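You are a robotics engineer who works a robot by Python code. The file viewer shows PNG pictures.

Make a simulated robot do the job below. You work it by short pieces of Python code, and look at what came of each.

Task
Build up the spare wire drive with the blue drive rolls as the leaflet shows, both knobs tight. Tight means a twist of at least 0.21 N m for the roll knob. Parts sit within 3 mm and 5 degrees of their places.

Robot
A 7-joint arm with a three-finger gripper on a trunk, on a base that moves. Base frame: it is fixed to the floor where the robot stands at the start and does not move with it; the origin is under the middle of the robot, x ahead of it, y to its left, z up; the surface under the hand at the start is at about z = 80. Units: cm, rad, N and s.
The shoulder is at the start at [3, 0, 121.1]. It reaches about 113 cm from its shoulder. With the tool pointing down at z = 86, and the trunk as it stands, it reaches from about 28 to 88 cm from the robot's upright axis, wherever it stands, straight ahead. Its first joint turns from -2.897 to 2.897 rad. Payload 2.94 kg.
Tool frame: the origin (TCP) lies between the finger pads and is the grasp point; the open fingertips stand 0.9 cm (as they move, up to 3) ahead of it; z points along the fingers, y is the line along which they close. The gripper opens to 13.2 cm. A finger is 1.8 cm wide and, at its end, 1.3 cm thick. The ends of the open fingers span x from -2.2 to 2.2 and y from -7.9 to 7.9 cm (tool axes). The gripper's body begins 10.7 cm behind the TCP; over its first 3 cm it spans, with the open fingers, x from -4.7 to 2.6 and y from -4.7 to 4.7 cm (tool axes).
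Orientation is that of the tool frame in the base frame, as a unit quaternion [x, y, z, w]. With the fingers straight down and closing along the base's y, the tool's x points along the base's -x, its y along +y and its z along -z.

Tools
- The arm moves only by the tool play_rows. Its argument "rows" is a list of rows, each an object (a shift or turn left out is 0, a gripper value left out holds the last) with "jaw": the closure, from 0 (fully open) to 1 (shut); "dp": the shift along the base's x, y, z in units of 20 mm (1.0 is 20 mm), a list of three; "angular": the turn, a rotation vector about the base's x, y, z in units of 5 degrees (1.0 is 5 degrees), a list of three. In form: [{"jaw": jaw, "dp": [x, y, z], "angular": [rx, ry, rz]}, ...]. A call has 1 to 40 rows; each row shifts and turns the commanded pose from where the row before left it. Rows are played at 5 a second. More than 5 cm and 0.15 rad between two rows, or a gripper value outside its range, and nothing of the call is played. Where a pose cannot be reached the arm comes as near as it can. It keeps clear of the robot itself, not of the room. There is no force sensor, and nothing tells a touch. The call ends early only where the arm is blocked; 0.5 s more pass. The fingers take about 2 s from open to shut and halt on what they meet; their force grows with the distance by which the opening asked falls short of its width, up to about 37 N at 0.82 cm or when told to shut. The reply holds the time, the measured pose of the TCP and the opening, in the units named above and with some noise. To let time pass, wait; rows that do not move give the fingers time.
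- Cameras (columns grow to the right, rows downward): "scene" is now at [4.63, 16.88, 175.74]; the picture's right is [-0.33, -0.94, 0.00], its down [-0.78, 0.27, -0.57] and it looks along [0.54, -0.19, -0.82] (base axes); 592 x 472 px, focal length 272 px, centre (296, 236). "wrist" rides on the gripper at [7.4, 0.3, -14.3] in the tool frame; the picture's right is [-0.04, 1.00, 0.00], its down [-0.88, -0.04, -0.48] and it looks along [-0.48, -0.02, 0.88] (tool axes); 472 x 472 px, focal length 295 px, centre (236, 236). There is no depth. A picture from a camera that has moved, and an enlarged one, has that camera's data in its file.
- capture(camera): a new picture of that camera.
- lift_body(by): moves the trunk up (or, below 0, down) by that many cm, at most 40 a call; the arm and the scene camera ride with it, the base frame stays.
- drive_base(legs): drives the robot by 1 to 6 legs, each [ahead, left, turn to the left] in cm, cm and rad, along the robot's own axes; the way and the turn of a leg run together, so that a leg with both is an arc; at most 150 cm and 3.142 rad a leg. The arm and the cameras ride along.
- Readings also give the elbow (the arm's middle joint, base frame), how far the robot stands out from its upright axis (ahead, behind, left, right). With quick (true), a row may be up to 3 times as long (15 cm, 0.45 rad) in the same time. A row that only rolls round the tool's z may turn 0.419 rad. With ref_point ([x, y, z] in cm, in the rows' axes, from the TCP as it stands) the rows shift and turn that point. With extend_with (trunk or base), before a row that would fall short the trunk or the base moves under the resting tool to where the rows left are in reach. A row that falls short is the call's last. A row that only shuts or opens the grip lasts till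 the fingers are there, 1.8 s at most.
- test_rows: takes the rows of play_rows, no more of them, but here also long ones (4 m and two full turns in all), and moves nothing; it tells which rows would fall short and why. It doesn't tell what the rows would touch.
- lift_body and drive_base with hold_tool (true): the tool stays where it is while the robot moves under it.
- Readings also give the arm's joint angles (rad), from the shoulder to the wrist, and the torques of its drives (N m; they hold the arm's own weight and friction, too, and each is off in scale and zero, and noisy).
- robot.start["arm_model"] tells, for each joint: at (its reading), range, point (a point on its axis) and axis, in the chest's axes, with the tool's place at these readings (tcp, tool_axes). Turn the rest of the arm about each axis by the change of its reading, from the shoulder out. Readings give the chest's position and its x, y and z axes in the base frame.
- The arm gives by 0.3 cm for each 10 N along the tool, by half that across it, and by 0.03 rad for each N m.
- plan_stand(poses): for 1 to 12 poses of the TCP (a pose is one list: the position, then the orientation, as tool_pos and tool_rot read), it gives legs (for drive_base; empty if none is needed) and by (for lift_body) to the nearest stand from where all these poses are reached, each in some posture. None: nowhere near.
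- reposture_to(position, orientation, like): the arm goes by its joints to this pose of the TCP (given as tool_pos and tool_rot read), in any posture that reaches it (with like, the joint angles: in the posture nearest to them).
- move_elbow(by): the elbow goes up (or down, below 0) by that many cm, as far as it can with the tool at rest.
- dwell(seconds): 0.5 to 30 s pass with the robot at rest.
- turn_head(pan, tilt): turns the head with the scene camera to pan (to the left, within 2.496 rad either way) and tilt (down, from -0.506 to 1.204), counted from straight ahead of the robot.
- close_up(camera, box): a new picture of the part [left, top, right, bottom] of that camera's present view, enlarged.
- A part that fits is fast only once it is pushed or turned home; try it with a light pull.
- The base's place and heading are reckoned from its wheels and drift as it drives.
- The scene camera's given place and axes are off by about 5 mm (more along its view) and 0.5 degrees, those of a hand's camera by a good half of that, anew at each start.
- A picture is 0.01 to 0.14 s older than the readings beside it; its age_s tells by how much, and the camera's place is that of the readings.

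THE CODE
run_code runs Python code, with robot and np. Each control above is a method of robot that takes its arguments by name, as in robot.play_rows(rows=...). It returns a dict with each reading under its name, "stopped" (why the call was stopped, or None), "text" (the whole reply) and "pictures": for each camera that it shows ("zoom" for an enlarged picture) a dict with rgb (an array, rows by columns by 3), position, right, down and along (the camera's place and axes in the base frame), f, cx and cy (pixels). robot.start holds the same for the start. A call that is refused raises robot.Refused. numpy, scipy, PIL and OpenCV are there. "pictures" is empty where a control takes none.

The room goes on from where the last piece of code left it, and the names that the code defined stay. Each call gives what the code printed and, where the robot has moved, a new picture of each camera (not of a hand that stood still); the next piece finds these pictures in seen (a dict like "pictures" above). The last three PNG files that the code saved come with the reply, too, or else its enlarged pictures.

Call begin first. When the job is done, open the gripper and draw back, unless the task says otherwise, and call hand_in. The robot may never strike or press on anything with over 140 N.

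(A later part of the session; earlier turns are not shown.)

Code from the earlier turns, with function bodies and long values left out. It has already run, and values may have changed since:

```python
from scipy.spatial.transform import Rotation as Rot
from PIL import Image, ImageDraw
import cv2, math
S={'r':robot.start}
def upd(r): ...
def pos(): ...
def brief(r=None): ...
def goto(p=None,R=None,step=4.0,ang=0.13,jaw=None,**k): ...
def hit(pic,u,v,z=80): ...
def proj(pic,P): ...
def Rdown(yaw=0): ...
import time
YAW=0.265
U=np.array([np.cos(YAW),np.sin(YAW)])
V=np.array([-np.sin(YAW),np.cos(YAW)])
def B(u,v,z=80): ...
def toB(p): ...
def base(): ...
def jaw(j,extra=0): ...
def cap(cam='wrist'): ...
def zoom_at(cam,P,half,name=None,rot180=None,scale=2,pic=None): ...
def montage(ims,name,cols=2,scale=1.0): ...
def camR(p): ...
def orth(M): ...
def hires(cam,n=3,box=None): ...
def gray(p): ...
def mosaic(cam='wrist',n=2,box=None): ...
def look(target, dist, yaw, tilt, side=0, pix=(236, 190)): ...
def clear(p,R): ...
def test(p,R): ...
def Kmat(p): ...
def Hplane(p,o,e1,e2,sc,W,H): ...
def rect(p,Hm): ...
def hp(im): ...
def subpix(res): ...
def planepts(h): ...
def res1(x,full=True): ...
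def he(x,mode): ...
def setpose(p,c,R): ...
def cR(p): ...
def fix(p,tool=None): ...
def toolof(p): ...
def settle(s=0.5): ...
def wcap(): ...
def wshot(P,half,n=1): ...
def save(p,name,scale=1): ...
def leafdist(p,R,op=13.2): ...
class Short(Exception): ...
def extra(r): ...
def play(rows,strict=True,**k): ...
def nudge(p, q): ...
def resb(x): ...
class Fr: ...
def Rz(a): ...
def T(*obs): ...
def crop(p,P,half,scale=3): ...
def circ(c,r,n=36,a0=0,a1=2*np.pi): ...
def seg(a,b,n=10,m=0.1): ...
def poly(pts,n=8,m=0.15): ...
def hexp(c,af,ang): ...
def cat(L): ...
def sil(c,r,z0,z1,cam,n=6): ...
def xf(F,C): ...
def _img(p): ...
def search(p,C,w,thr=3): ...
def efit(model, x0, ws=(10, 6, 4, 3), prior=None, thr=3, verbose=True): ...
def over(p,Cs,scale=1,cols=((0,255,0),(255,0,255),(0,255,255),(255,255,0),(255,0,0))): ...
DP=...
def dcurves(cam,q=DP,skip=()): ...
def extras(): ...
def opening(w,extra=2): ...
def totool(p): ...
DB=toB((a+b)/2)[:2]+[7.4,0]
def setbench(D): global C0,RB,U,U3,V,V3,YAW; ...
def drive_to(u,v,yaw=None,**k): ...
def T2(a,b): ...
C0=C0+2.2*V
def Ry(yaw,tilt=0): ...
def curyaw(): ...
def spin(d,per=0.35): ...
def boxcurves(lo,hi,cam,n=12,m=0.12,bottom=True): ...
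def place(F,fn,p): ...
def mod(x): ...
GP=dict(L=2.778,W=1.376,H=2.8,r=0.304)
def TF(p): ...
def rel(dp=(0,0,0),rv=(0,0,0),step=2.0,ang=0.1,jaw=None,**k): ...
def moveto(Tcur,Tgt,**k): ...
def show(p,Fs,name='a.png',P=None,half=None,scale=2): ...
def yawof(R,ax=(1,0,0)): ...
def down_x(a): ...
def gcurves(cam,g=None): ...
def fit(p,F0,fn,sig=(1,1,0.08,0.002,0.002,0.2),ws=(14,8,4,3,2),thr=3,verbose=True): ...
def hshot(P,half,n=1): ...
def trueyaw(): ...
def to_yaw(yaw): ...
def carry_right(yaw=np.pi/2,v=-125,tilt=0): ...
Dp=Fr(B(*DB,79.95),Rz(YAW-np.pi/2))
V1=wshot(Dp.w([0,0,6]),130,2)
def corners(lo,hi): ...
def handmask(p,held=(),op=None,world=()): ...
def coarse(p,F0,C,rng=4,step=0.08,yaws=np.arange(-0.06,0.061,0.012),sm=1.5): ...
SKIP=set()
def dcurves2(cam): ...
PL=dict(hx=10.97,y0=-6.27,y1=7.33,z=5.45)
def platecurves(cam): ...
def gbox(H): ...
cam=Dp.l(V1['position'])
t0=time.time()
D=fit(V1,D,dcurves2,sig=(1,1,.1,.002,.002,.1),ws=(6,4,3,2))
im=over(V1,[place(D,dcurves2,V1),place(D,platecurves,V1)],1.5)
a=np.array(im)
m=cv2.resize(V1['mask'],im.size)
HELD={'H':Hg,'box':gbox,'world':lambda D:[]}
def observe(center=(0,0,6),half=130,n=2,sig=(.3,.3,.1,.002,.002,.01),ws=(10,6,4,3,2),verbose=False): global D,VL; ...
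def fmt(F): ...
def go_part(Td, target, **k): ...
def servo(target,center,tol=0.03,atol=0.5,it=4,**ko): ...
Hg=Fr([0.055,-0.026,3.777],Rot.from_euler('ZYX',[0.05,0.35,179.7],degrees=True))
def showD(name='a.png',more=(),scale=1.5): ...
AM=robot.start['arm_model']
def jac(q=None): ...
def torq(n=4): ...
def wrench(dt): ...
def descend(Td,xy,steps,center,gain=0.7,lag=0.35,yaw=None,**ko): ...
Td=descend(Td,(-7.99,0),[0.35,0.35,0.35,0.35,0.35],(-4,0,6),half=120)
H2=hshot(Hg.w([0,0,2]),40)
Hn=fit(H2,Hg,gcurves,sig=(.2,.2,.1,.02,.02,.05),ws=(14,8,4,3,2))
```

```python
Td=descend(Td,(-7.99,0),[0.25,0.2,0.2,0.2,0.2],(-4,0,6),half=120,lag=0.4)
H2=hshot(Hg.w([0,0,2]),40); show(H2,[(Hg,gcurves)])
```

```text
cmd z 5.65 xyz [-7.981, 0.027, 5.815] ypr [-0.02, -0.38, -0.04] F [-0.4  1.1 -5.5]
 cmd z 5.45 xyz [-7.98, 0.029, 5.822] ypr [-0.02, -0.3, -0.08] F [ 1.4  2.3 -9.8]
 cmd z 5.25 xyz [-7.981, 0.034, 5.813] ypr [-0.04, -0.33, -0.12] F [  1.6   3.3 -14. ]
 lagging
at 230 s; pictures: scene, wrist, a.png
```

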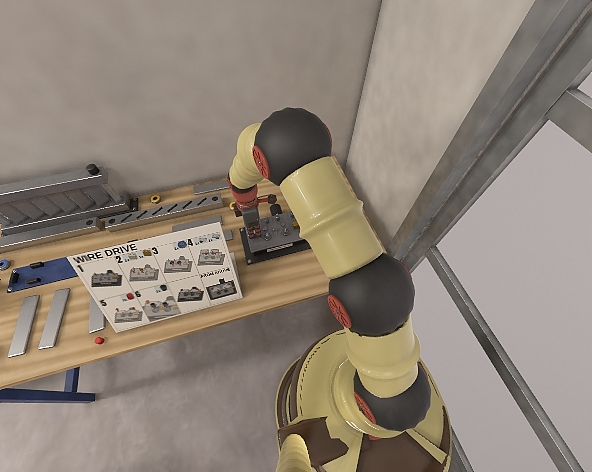

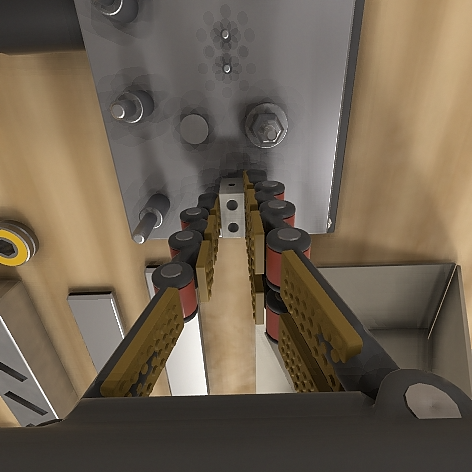

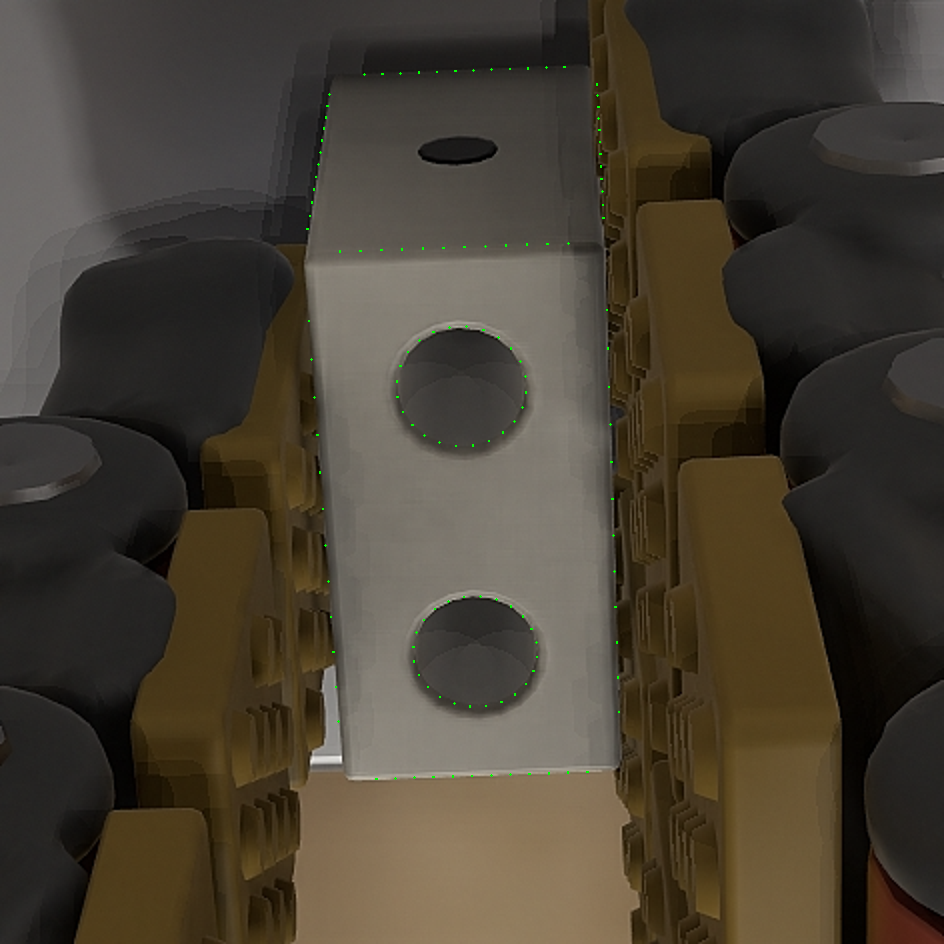

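```python
tb=torq(2)
for i in range(3):
    rel([0,0,-0.2],step=0.25); settle(); Td=observe((-4,0,6),half=120); print(fmt(Td*Hg),np.round(D.R.inv().apply(wrench(torq(2)-tb)[:3]),1),S['r']['opening'])
H2=hshot(Hg.w([0,0,2]),40); show(H2,[(Hg,gcurves)])
```

```text
xyz [-7.98, 0.034, 5.82] ypr [-0.03, -0.33, -0.2] [-0.2  1.1 -2.3] 1.41
xyz [-7.98, 0.035, 5.819] ypr [-0.03, -0.35, -0.23] [-0.5  2.1 -6.2] 1.41
xyz [-7.981, 0.036, 5.812] ypr [-0.04, -0.36, -0.13] [-2.1  1.  -9.8] 1.41
at 235 s; pictures: scene, wrist, a.png
```

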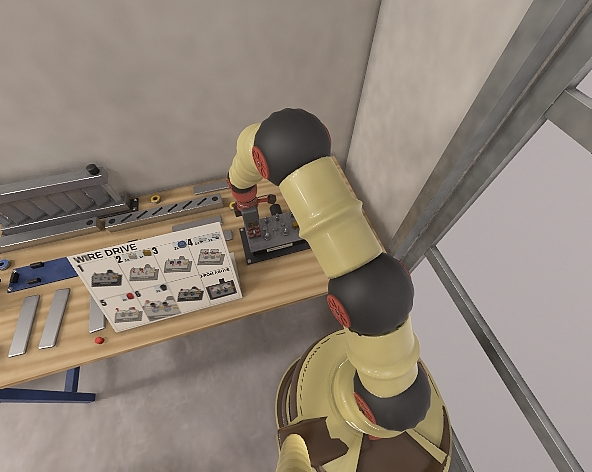

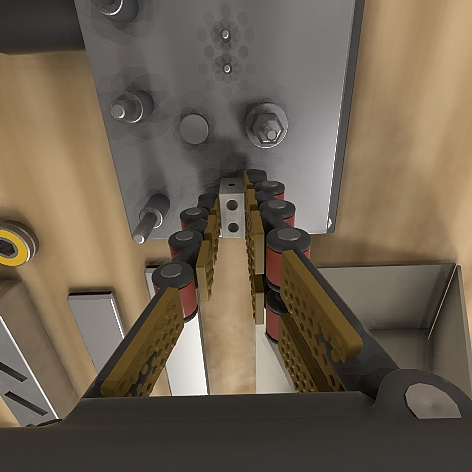

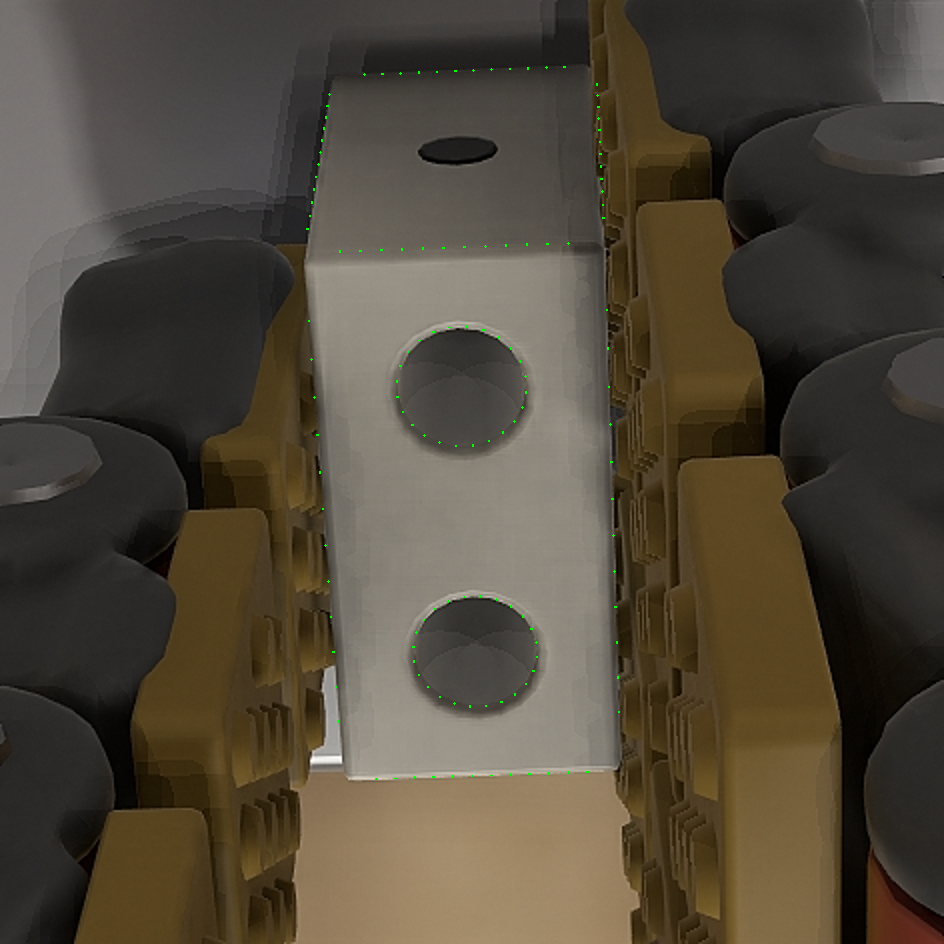

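```python
rel([0,0,0.9],step=0.3); settle(); tb=torq(2)
for i in range(4):
    Td=observe((-4,0,6),half=120); print(fmt(Td*Hg),np.round(D.R.inv().apply(wrench(torq(2)-tb)[:3]),1),S['r']['opening'])
    if i<3: rel([0,0,0.2],step=0.25); settle()
```

```text
xyz [-7.981, 0.035, 5.816] ypr [-0.03, -0.28, -0.05] [-0.2  0.7 -0.2] 1.41
xyz [-7.979, 0.032, 5.819] ypr [-0.03, -0.27, 0.02] [ 0.2 -0.6  3.8] 1.41
xyz [-7.981, 0.026, 5.818] ypr [-0.01, -0.35, 0.0] [-2.2 -1.8  7.7] 1.41
xyz [-7.98, 0.001, 6.007] ypr [-0.02, -0.24, 0.09] [-0.2 -0.5  8.4] 1.41
at 242 s; pictures: scene, wrist, 633_zoom.png, 634_zoom.png, 635_zoom.png
```

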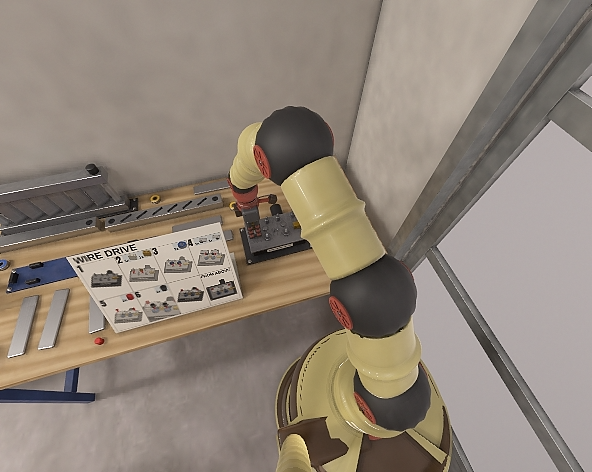

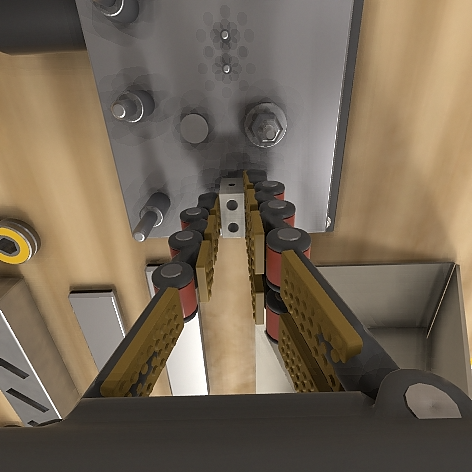

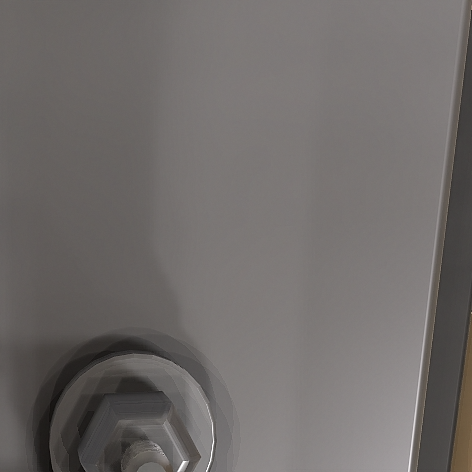

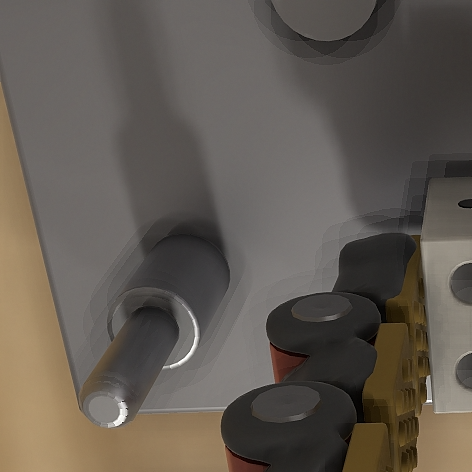

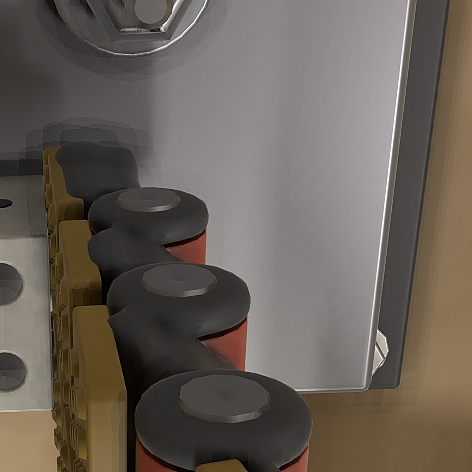

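```python
rel([0,0,-0.6],step=0.25); settle(); Td=observe((-4,0,6),half=120); print(fmt(Td*Hg))
opening(2.4,2); rel([0,0,3],step=1); rel([0,0,9],step=3); HELD['H']=None
goto(D.w([0,-2,25]),Ry(np.pi/2)); to_yaw(0.3); opening(9)
p,R=look(D.w([-4,0,6.5]),32,0.25,0.5,0,(236,150)); print(toB(p),leafdist(p,R,9),test(p,R))
```

```text
xyz [-7.983, 0.031, 5.812] ypr [-0.02, -0.41, -0.06]
[  20.17 -116.52  101.62] (np.float64(5.97032330733434), np.float64(97.88564175327828)) every row is in reach
at 251 s; pictures: scene, wrist, 643_zoom.png, 644_zoom.png, 645_zoom.png
```

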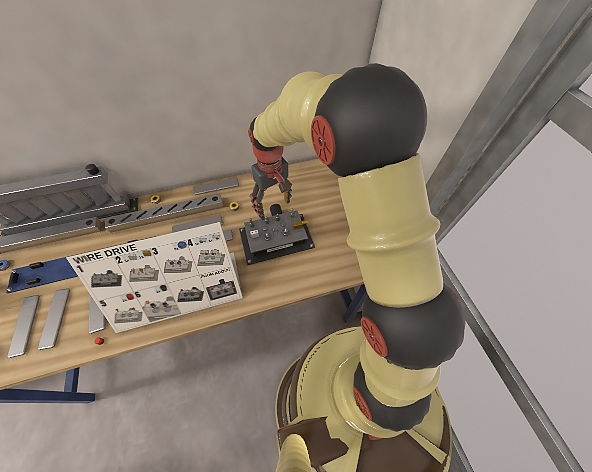

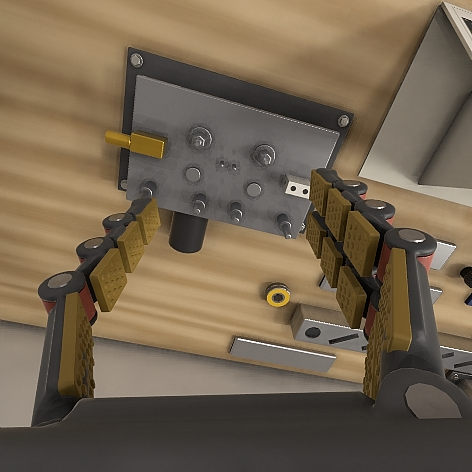

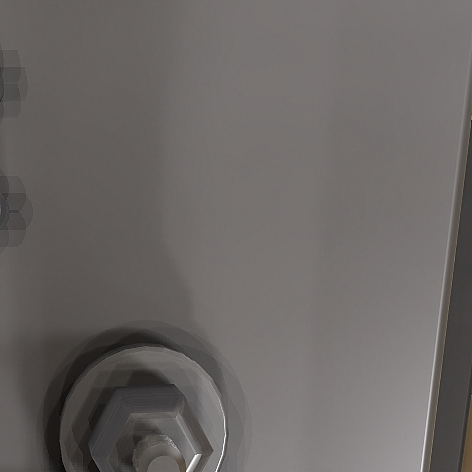

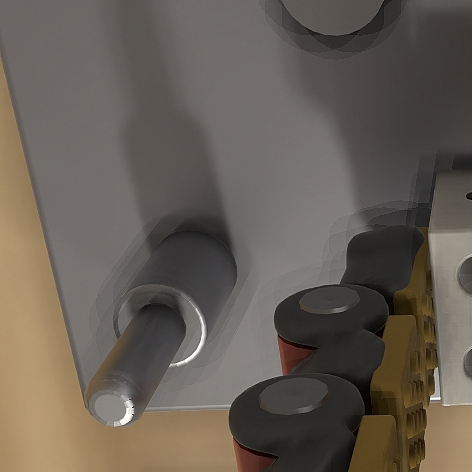

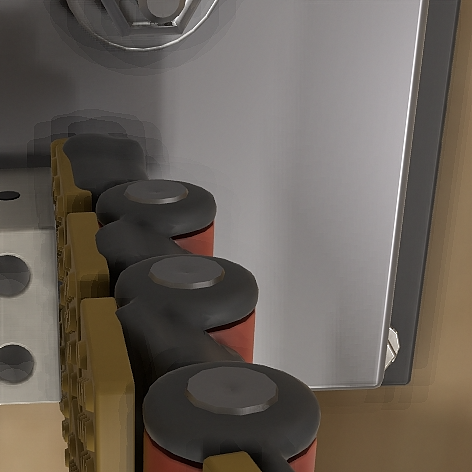

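```python
def blank(): pass
SKIP|={'gA','gB'}
goto(D.w([-3,-13,20]),Ry(0.0)); goto(D.w([-4,-13,9]),Ry(0.0),step=2.5); settle()
Td=observe((-4,0,7),half=78,verbose=True)
def mod(x):
    F=D*Fr([x[0],x[1],x[2]],Rz(x[3])); return [(VL,xf(F,gcurves(cam,dict(GP,H=x[4]))))]
cam=(D*Fr([-8,0,5.6],Rot.identity())).l(VL['position'])
x=efit(mod,[-7.98,0.03,5.6,0,2.8],ws=(10,6,3,2),prior=lambda x:(x[:2]-[-7.98,0.03])/0.02); print(x)
over(VL,[place(D,dcurves2,VL),mod(x)[0][1],xf(D,cat([circ([xx,0,5.5],0.245,16) for xx in(-.7,.7)]+[circ([-3.6,-2.04,5.5],1.2)]))],1.5).save('a.png')
```

```text
efit n=95/484 med=0.24 in1=0.92
  efit n=89/156 med=0.16 in1=0.89
[-8.04  0.02  5.57  0.    2.72]
at 254 s; pictures: scene, wrist, a.png
```

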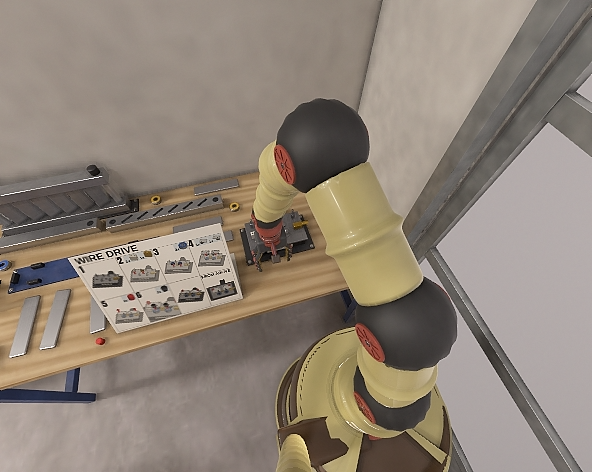

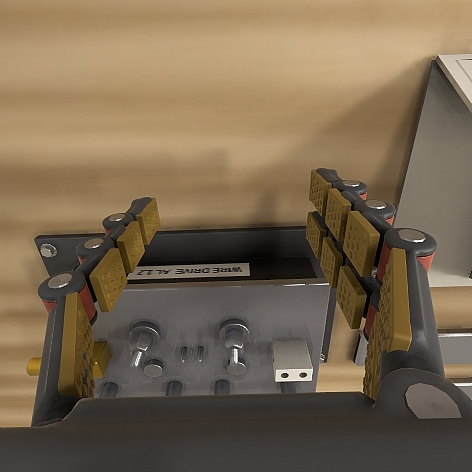

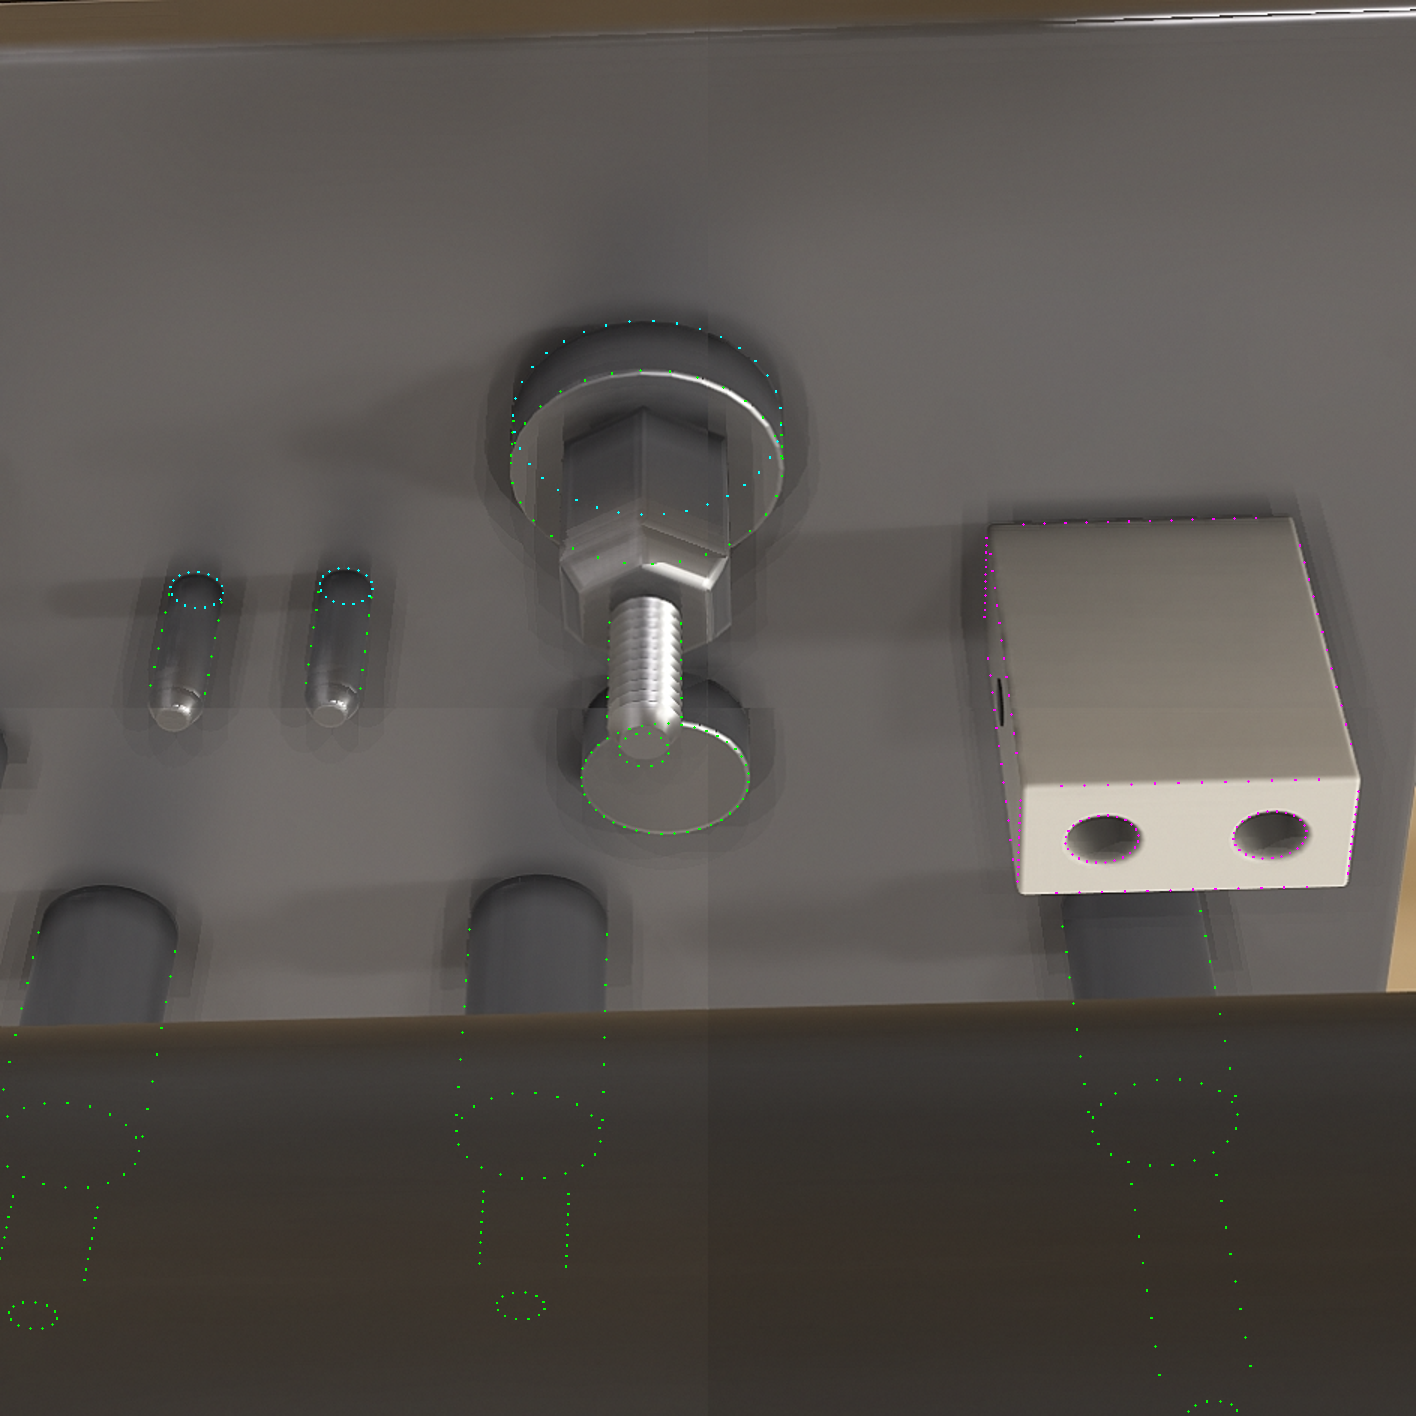

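```python
GP['H']=2.76
def go_left(u=-33,v=-40):
    p=toB(pos())
    if p[2]<117: goto(B(p[0],p[1],118))
    b=toB(base()[:2]); goto(B(12,b[1]+4,118))
    drive_to(u,v)
go_left(-36,-42)
opening(13.2)
goto(B(8,-22,110),Ry(0)); goto(B(8,-14,102),Ry(0)); settle()
A1=wshot(B(13,-13,81),135,2); save(A1,'a.png',1.5)
```

```text
base [7.3, -16.82, 0.296] [-36.48 -41.57   0.  ] None []
at 270 s; pictures: scene, wrist, a.png
```

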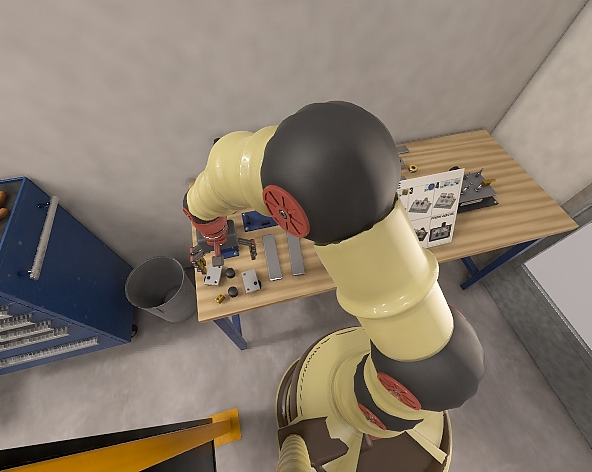

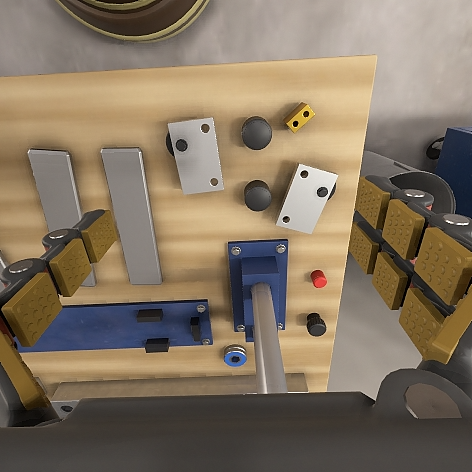

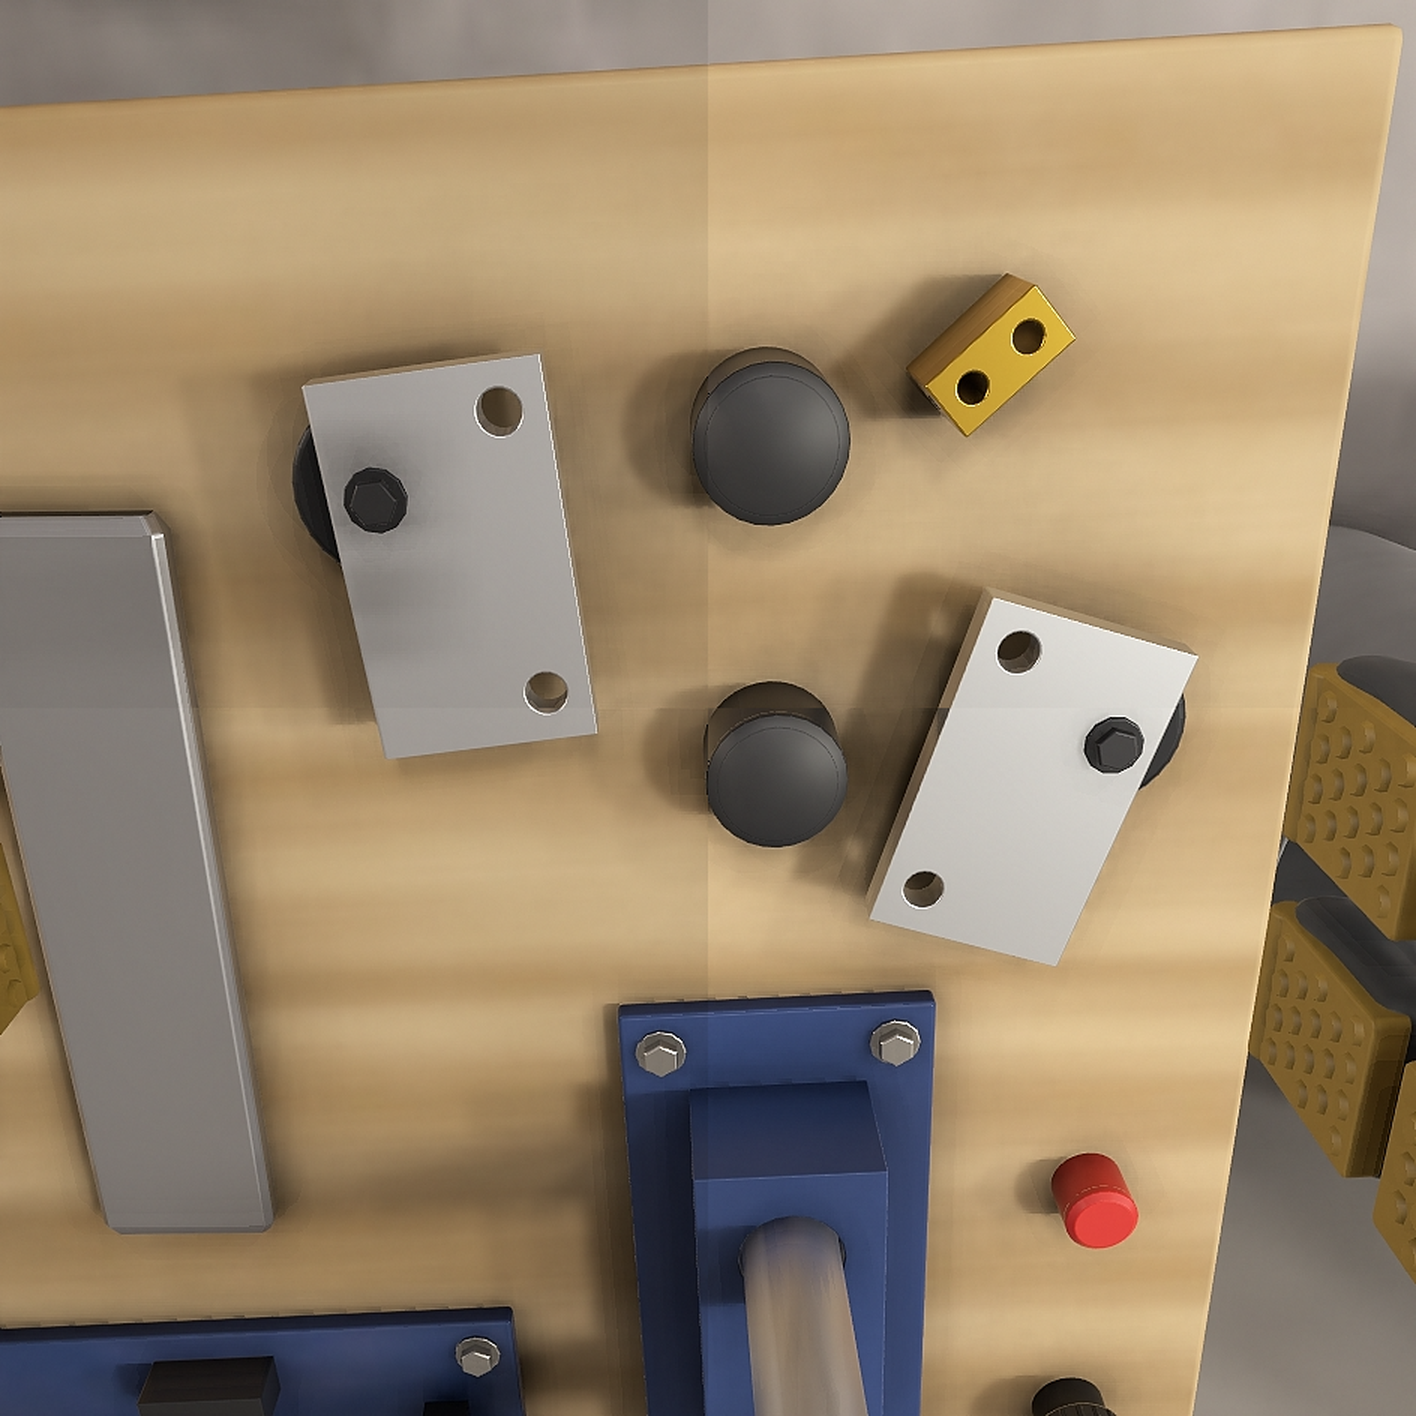

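```python
def loc_left(p,a,b):
    global C0
    A=hit(p,*a,81.25);Bb=hit(p,*b,81.25); m=toB((A+Bb)/2)[:2]; d=m-[22.93,-13.35]; print('left offset',d,np.linalg.norm(A-Bb)); C0=C0+d[0]*U+d[1]*V
loc_left(A1,(662/1.5,1056/1.5),(896/1.5,1046/1.5))
h1=hit(A1,1028/1.5,337/1.5,82.8);h2=hit(A1,972/1.5,388/1.5,82.8); c=(h1+h2)/2; ang=np.arctan2(*(h1-h2)[1::-1]); print(toB(c),ang-YAW,np.linalg.norm(h1-h2))
Fb=fit(A1,Fr([c[0],c[1],80.03],Rz(ang)),gcurves,ws=(6,4,3,2)); print(Fb)
for n,uv,z in[('cap1',(772,445),83),('cap2',(777,782),83)]: print(n,toB(hit(A1,uv[0]/1.5,uv[1]/1.5,z)))
opening(3.4)
moveto(TF(wcap()),Fr(Fb.w([0,0,16]),down_x(yawof(Fb.R))),step=3); settle()
A2=wshot(Fb.w([0,0,2]),120,2)
moveto(TF(A2),Fr(Fb.w([0,0,8]),down_x(yawof(Fb.R))),step=2); settle()
W3=wshot(Fb.w([0,0,2]),40); Fb=fit(W3,Fb,gcurves,ws=(24,14,8,4,3,2)); print(Fb,TF(W3).inv()*Fb); show(W3,[(Fb,gcurves)])
```

```text
left offset [-0.57  1.89] 6.146188216132716
[ 5.98 -8.89 82.8 ] 2.278699313333274 1.4044909525802691
  efit n=119/156 med=0.24 in1=0.92
Fr([37.363, 28.449, 79.93], zyx deg [147.9, -0.1, 0.15])
cap1 [  7.33 -13.5   83.  ]
cap2 [ 14.69 -13.46  83.  ]
  efit n=99/132 med=0.21 in1=0.93
Fr([37.457, 28.492, 79.912], zyx deg [147.68, -0.22, 0.13]) Fr([0.103, -0.027, 8.099], zyx deg [0.33, 0.38, -179.68])
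at 277 s; pictures: scene, wrist, a.png
```

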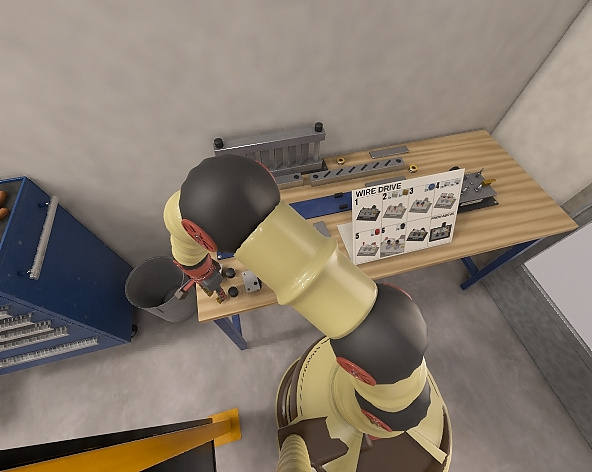

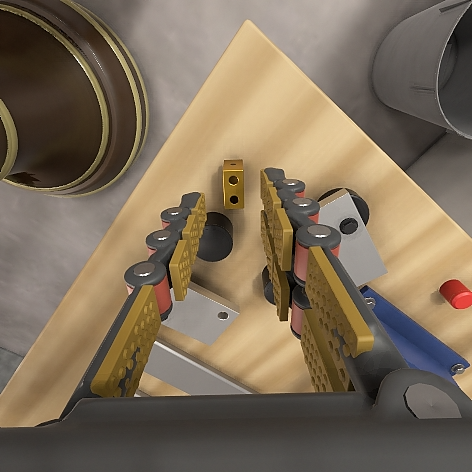

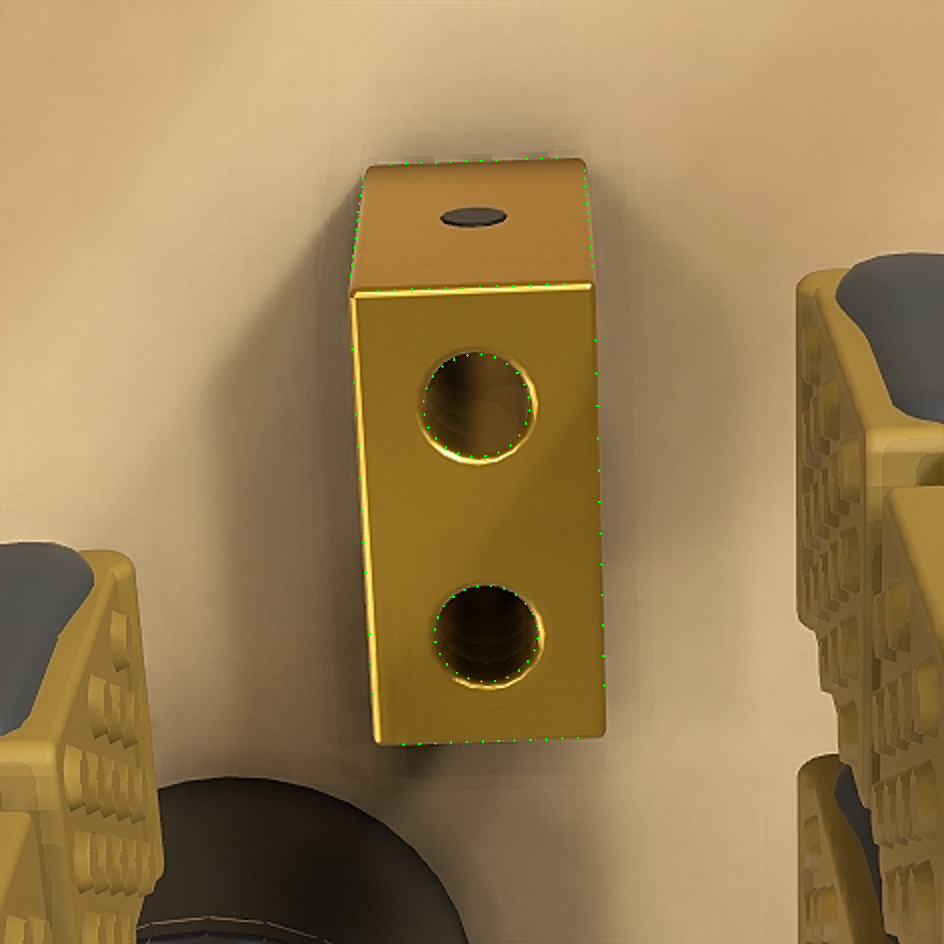

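```python
opening(3.0)
moveto(TF(wcap()),Fr(Fb.w([0,0,3.9]),down_x(yawof(Fb.R))),step=1.0); settle()
W4=wshot(Fb.w([0,0,2]),40); Fb=fit(W4,Fb,gcurves,ws=(24,14,8,4,3,2)); Hb=TF(W4).inv()*Fb; print(Fb,Hb)
if abs(Hb.o[1])>0.08 or abs(Hb.o[0])>0.15:
    moveto(TF(W4),Fr(Fb.w([0,0,3.9]),down_x(yawof(Fb.R))),step=1.0); settle()
    W4=wshot(Fb.w([0,0,2]),40); Fb=fit(W4,Fb,gcurves,ws=(24,14,8,4,3,2)); Hb=TF(W4).inv()*Fb; print(Fb,Hb)
opening(2.0,1); opening(1.6,1); r=jaw(1.0,2); brief()
rel([0,0,4],step=1.0); rel([0,0,12],step=3); settle()
H1=hshot(Hb.w([0,0,2]),40); Hb=fit(H1,Hb,gcurves,sig=(.2,.2,.05,.01,.005,.05),ws=(24,14,8,4,3,2)); print(Hb); show(H1,[(Hb,gcurves)])
```

```text
efit n=102/132 med=0.28 in1=0.86
Fr([37.397, 28.441, 79.923], zyx deg [147.41, -0.25, 0.25]) Fr([-0.069, -0.109, 3.764], zyx deg [0.1, 0.32, 179.98])
  efit n=108/132 med=0.32 in1=0.88
Fr([37.408, 28.407, 79.927], zyx deg [147.3, -0.23, 0.31]) Fr([-0.013, -0.044, 3.936], zyx deg [0.22, 0.03, -179.65])
t 284.1 pos [37.48, 28.4, 83.83] q [0.28, 0.96, 0.003, -0.001] open 1.41 stopped None
  efit n=103/132 med=0.27 in1=0.78
Fr([0.038, -0.06, 3.957], zyx deg [0.2, 0.18, -179.47])
at 287 s; pictures: scene, wrist, a.png
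```

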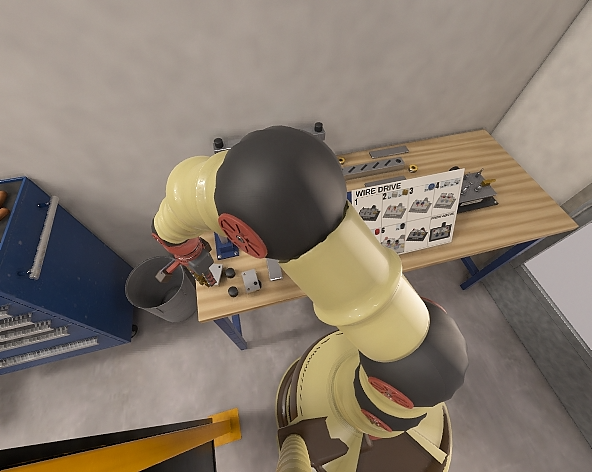

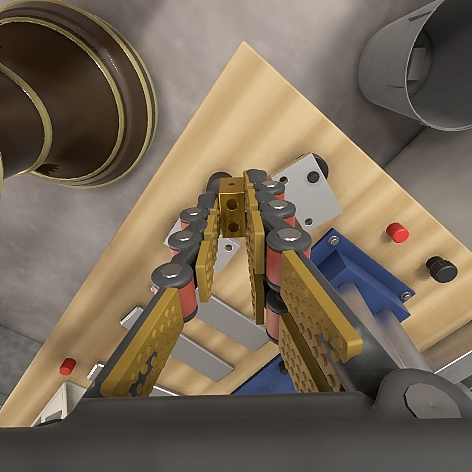

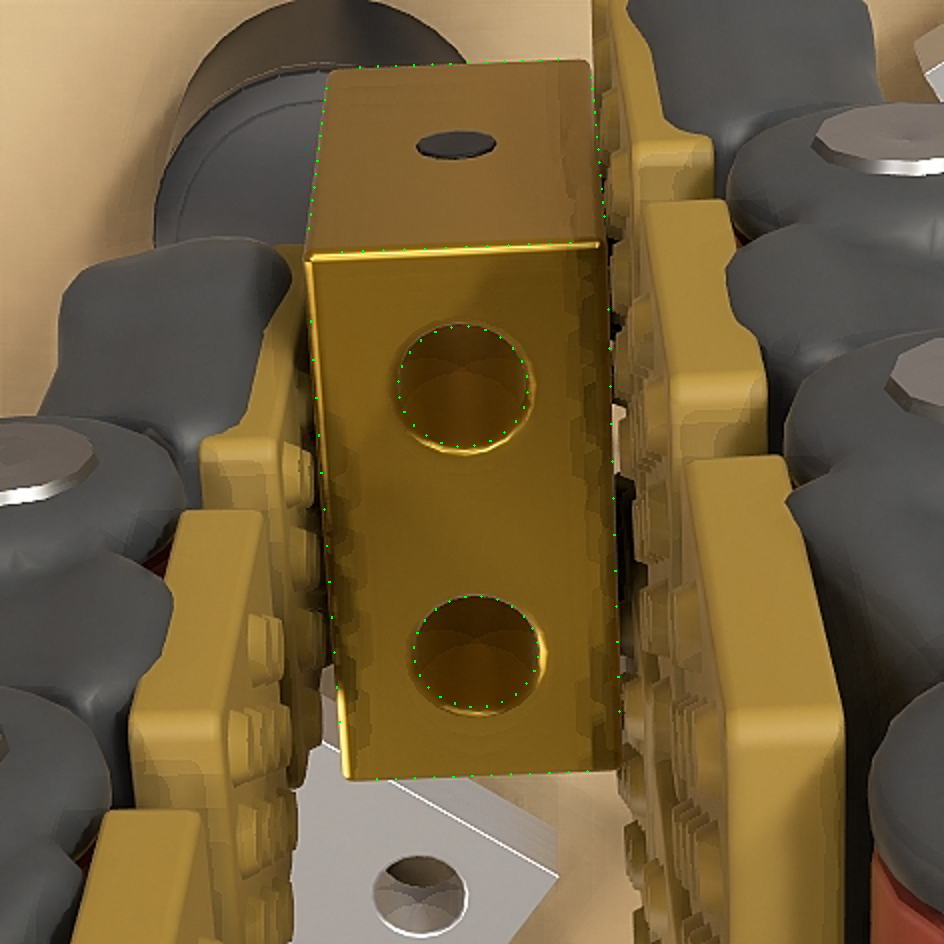

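```python
def find_drive(yaw=np.pi/2,z=108,off=(0,0),R=None):
    global D,VL
    goto(B(DB[0]+off[0],DB[1]+off[1],z),Ry(yaw) if R is None else R); settle()
    Dp=Fr(B(*DB,79.96),Rz(YAW-np.pi/2)); p=wshot(Dp.w([0,0,6]),130,2)
    handmask(p,[HELD['box'](HELD['H'])] if HELD['H'] is not None else [])
    cam=Dp.l(p['position']); D=coarse(p,Dp,cat([dcurves2(cam),platecurves(cam)]))
    D=fit(p,D,dcurves2,sig=(1,1,.1,.002,.002,.1),ws=(6,4,3,2)); VL=p; print(D); setbench(D)
    return D.inv()*TF(p)
def gbox(H): return H.w(corners([-1.45,-.75,0],[1.45,.75,2.8]))
HELD.update(H=Hb,box=gbox)
Hb=Fr([0.045,-0.045,3.93],Rot.from_euler('ZYX',[0.1,0.2,-179.8],degrees=True)); HELD['H']=Hb
carry_right()
Td=find_drive()
im0=over(VL,[place(D,dcurves2,VL),place(D,platecurves,VL)]); im0.save('b.png')
```

```text
[-0.072, -0.061, 0.333, 1.827, 0.014, 1.033, -1.508]
base [33.21, -94.6, 0.295] [ -33.7  -125.41    0.  ] None []
  coarse [ 0.46  0.88 -0.24  0.02]
  efit n=304/484 med=0.17 in1=0.89
Fr([90.713, -70.668, 79.91], zyx deg [-72.22, 0.04, -0.04])
at 300 s; pictures: scene, wrist, b.png
```

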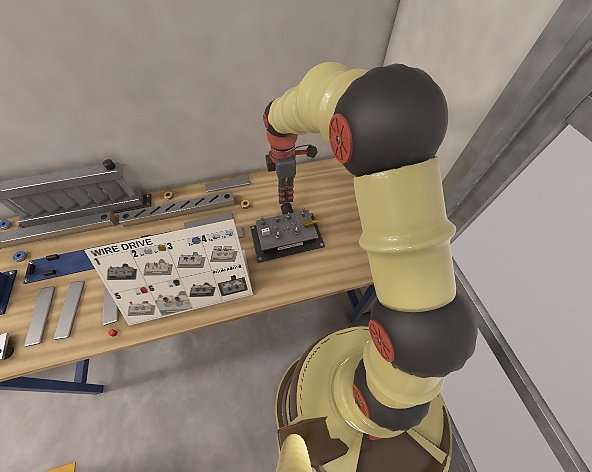

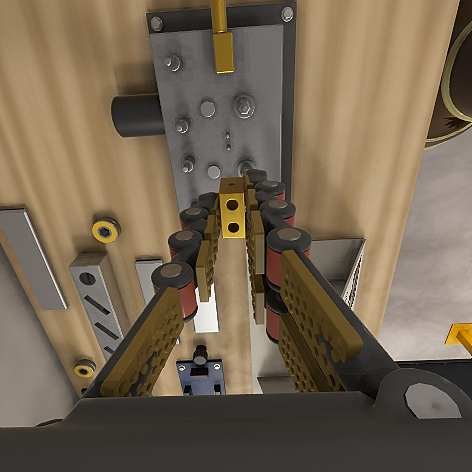

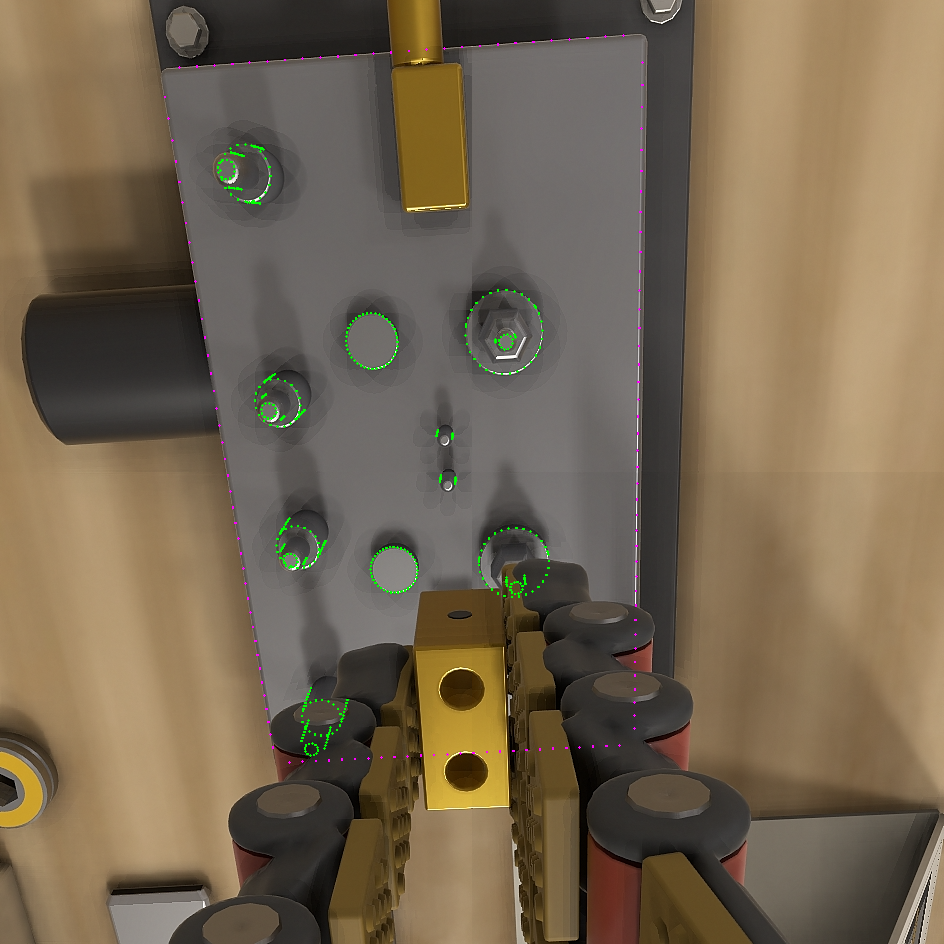

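```python
I3=Rot.identity()
go_part(Td,Fr([0,0,11.5],I3),step=2.5); settle()
Td=observe((3,0,6),half=120,verbose=True,ws=(14,10,6,4,3,2)); print(fmt(Td*Hb))
go_part(Td,Fr([0,0,7.3],I3),step=1.0)
Td=servo(Fr([0,0,7.3],I3),(3,0,6),tol=0.05,atol=0.6,it=3,half=120,verbose=True)
showD(more=[(D*Td*Hb,gcurves)])
Pp=Td*Hb
if np.hypot(*Pp.o[:2])<0.1:
    Td=descend(Td,(0,0),[0.35]*5+[0.2]*3,(3,0,6),half=120,lag=0.35)
```

```text
efit n=199/484 med=0.20 in1=0.92
xyz [-0.181, 0.028, 11.677] ypr [-0.05, 0.06, -0.38]
  efit n=183/484 med=0.30 in1=0.95
 part xyz [0.103, -0.021, 7.278] ypr [-0.05, 0.13, 0.4]
  efit n=184/484 med=0.28 in1=0.95
 part xyz [0.025, -0.015, 7.293] ypr [-0.04, -0.31, -0.3]
 cmd z 6.94 xyz [-0.018, -0.061, 6.907] ypr [-0.06, -0.27, -0.28] F [ 0.   0.1 -0. ]
 cmd z 6.59 xyz [-0.036, -0.01, 6.568] ypr [-0.04, -0.29, -0.35] F [ 0.1 -0.4  0.2]
 cmd z 6.24 xyz [0.015, 0.018, 6.267] ypr [-0.04, -0.29, -0.3] F [ 0.  -0.4  0.1]
 cmd z 5.89 xyz [-0.03, -0.005, 5.901] ypr [-0.05, -0.3, -0.31] F [ 0.1 -0.7  0.1]
 cmd z 5.54 xyz [-0.049, 0.035, 5.495] ypr [-0.06, -0.3, -0.34] F [ 0.3 -0.9  0.2]
 cmd z 5.34 xyz [-0.004, 0.032, 5.499] ypr [-0.07, -0.27, -0.3] F [ 1.3 -0.5 -4. ]
 cmd z 5.14 xyz [-0.002, 0.035, 5.498] ypr [-0.07, -0.29, -0.36] F [-0.5  2.  -8.6]
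 lagging
at 319 s; pictures: scene, wrist, a.png
```

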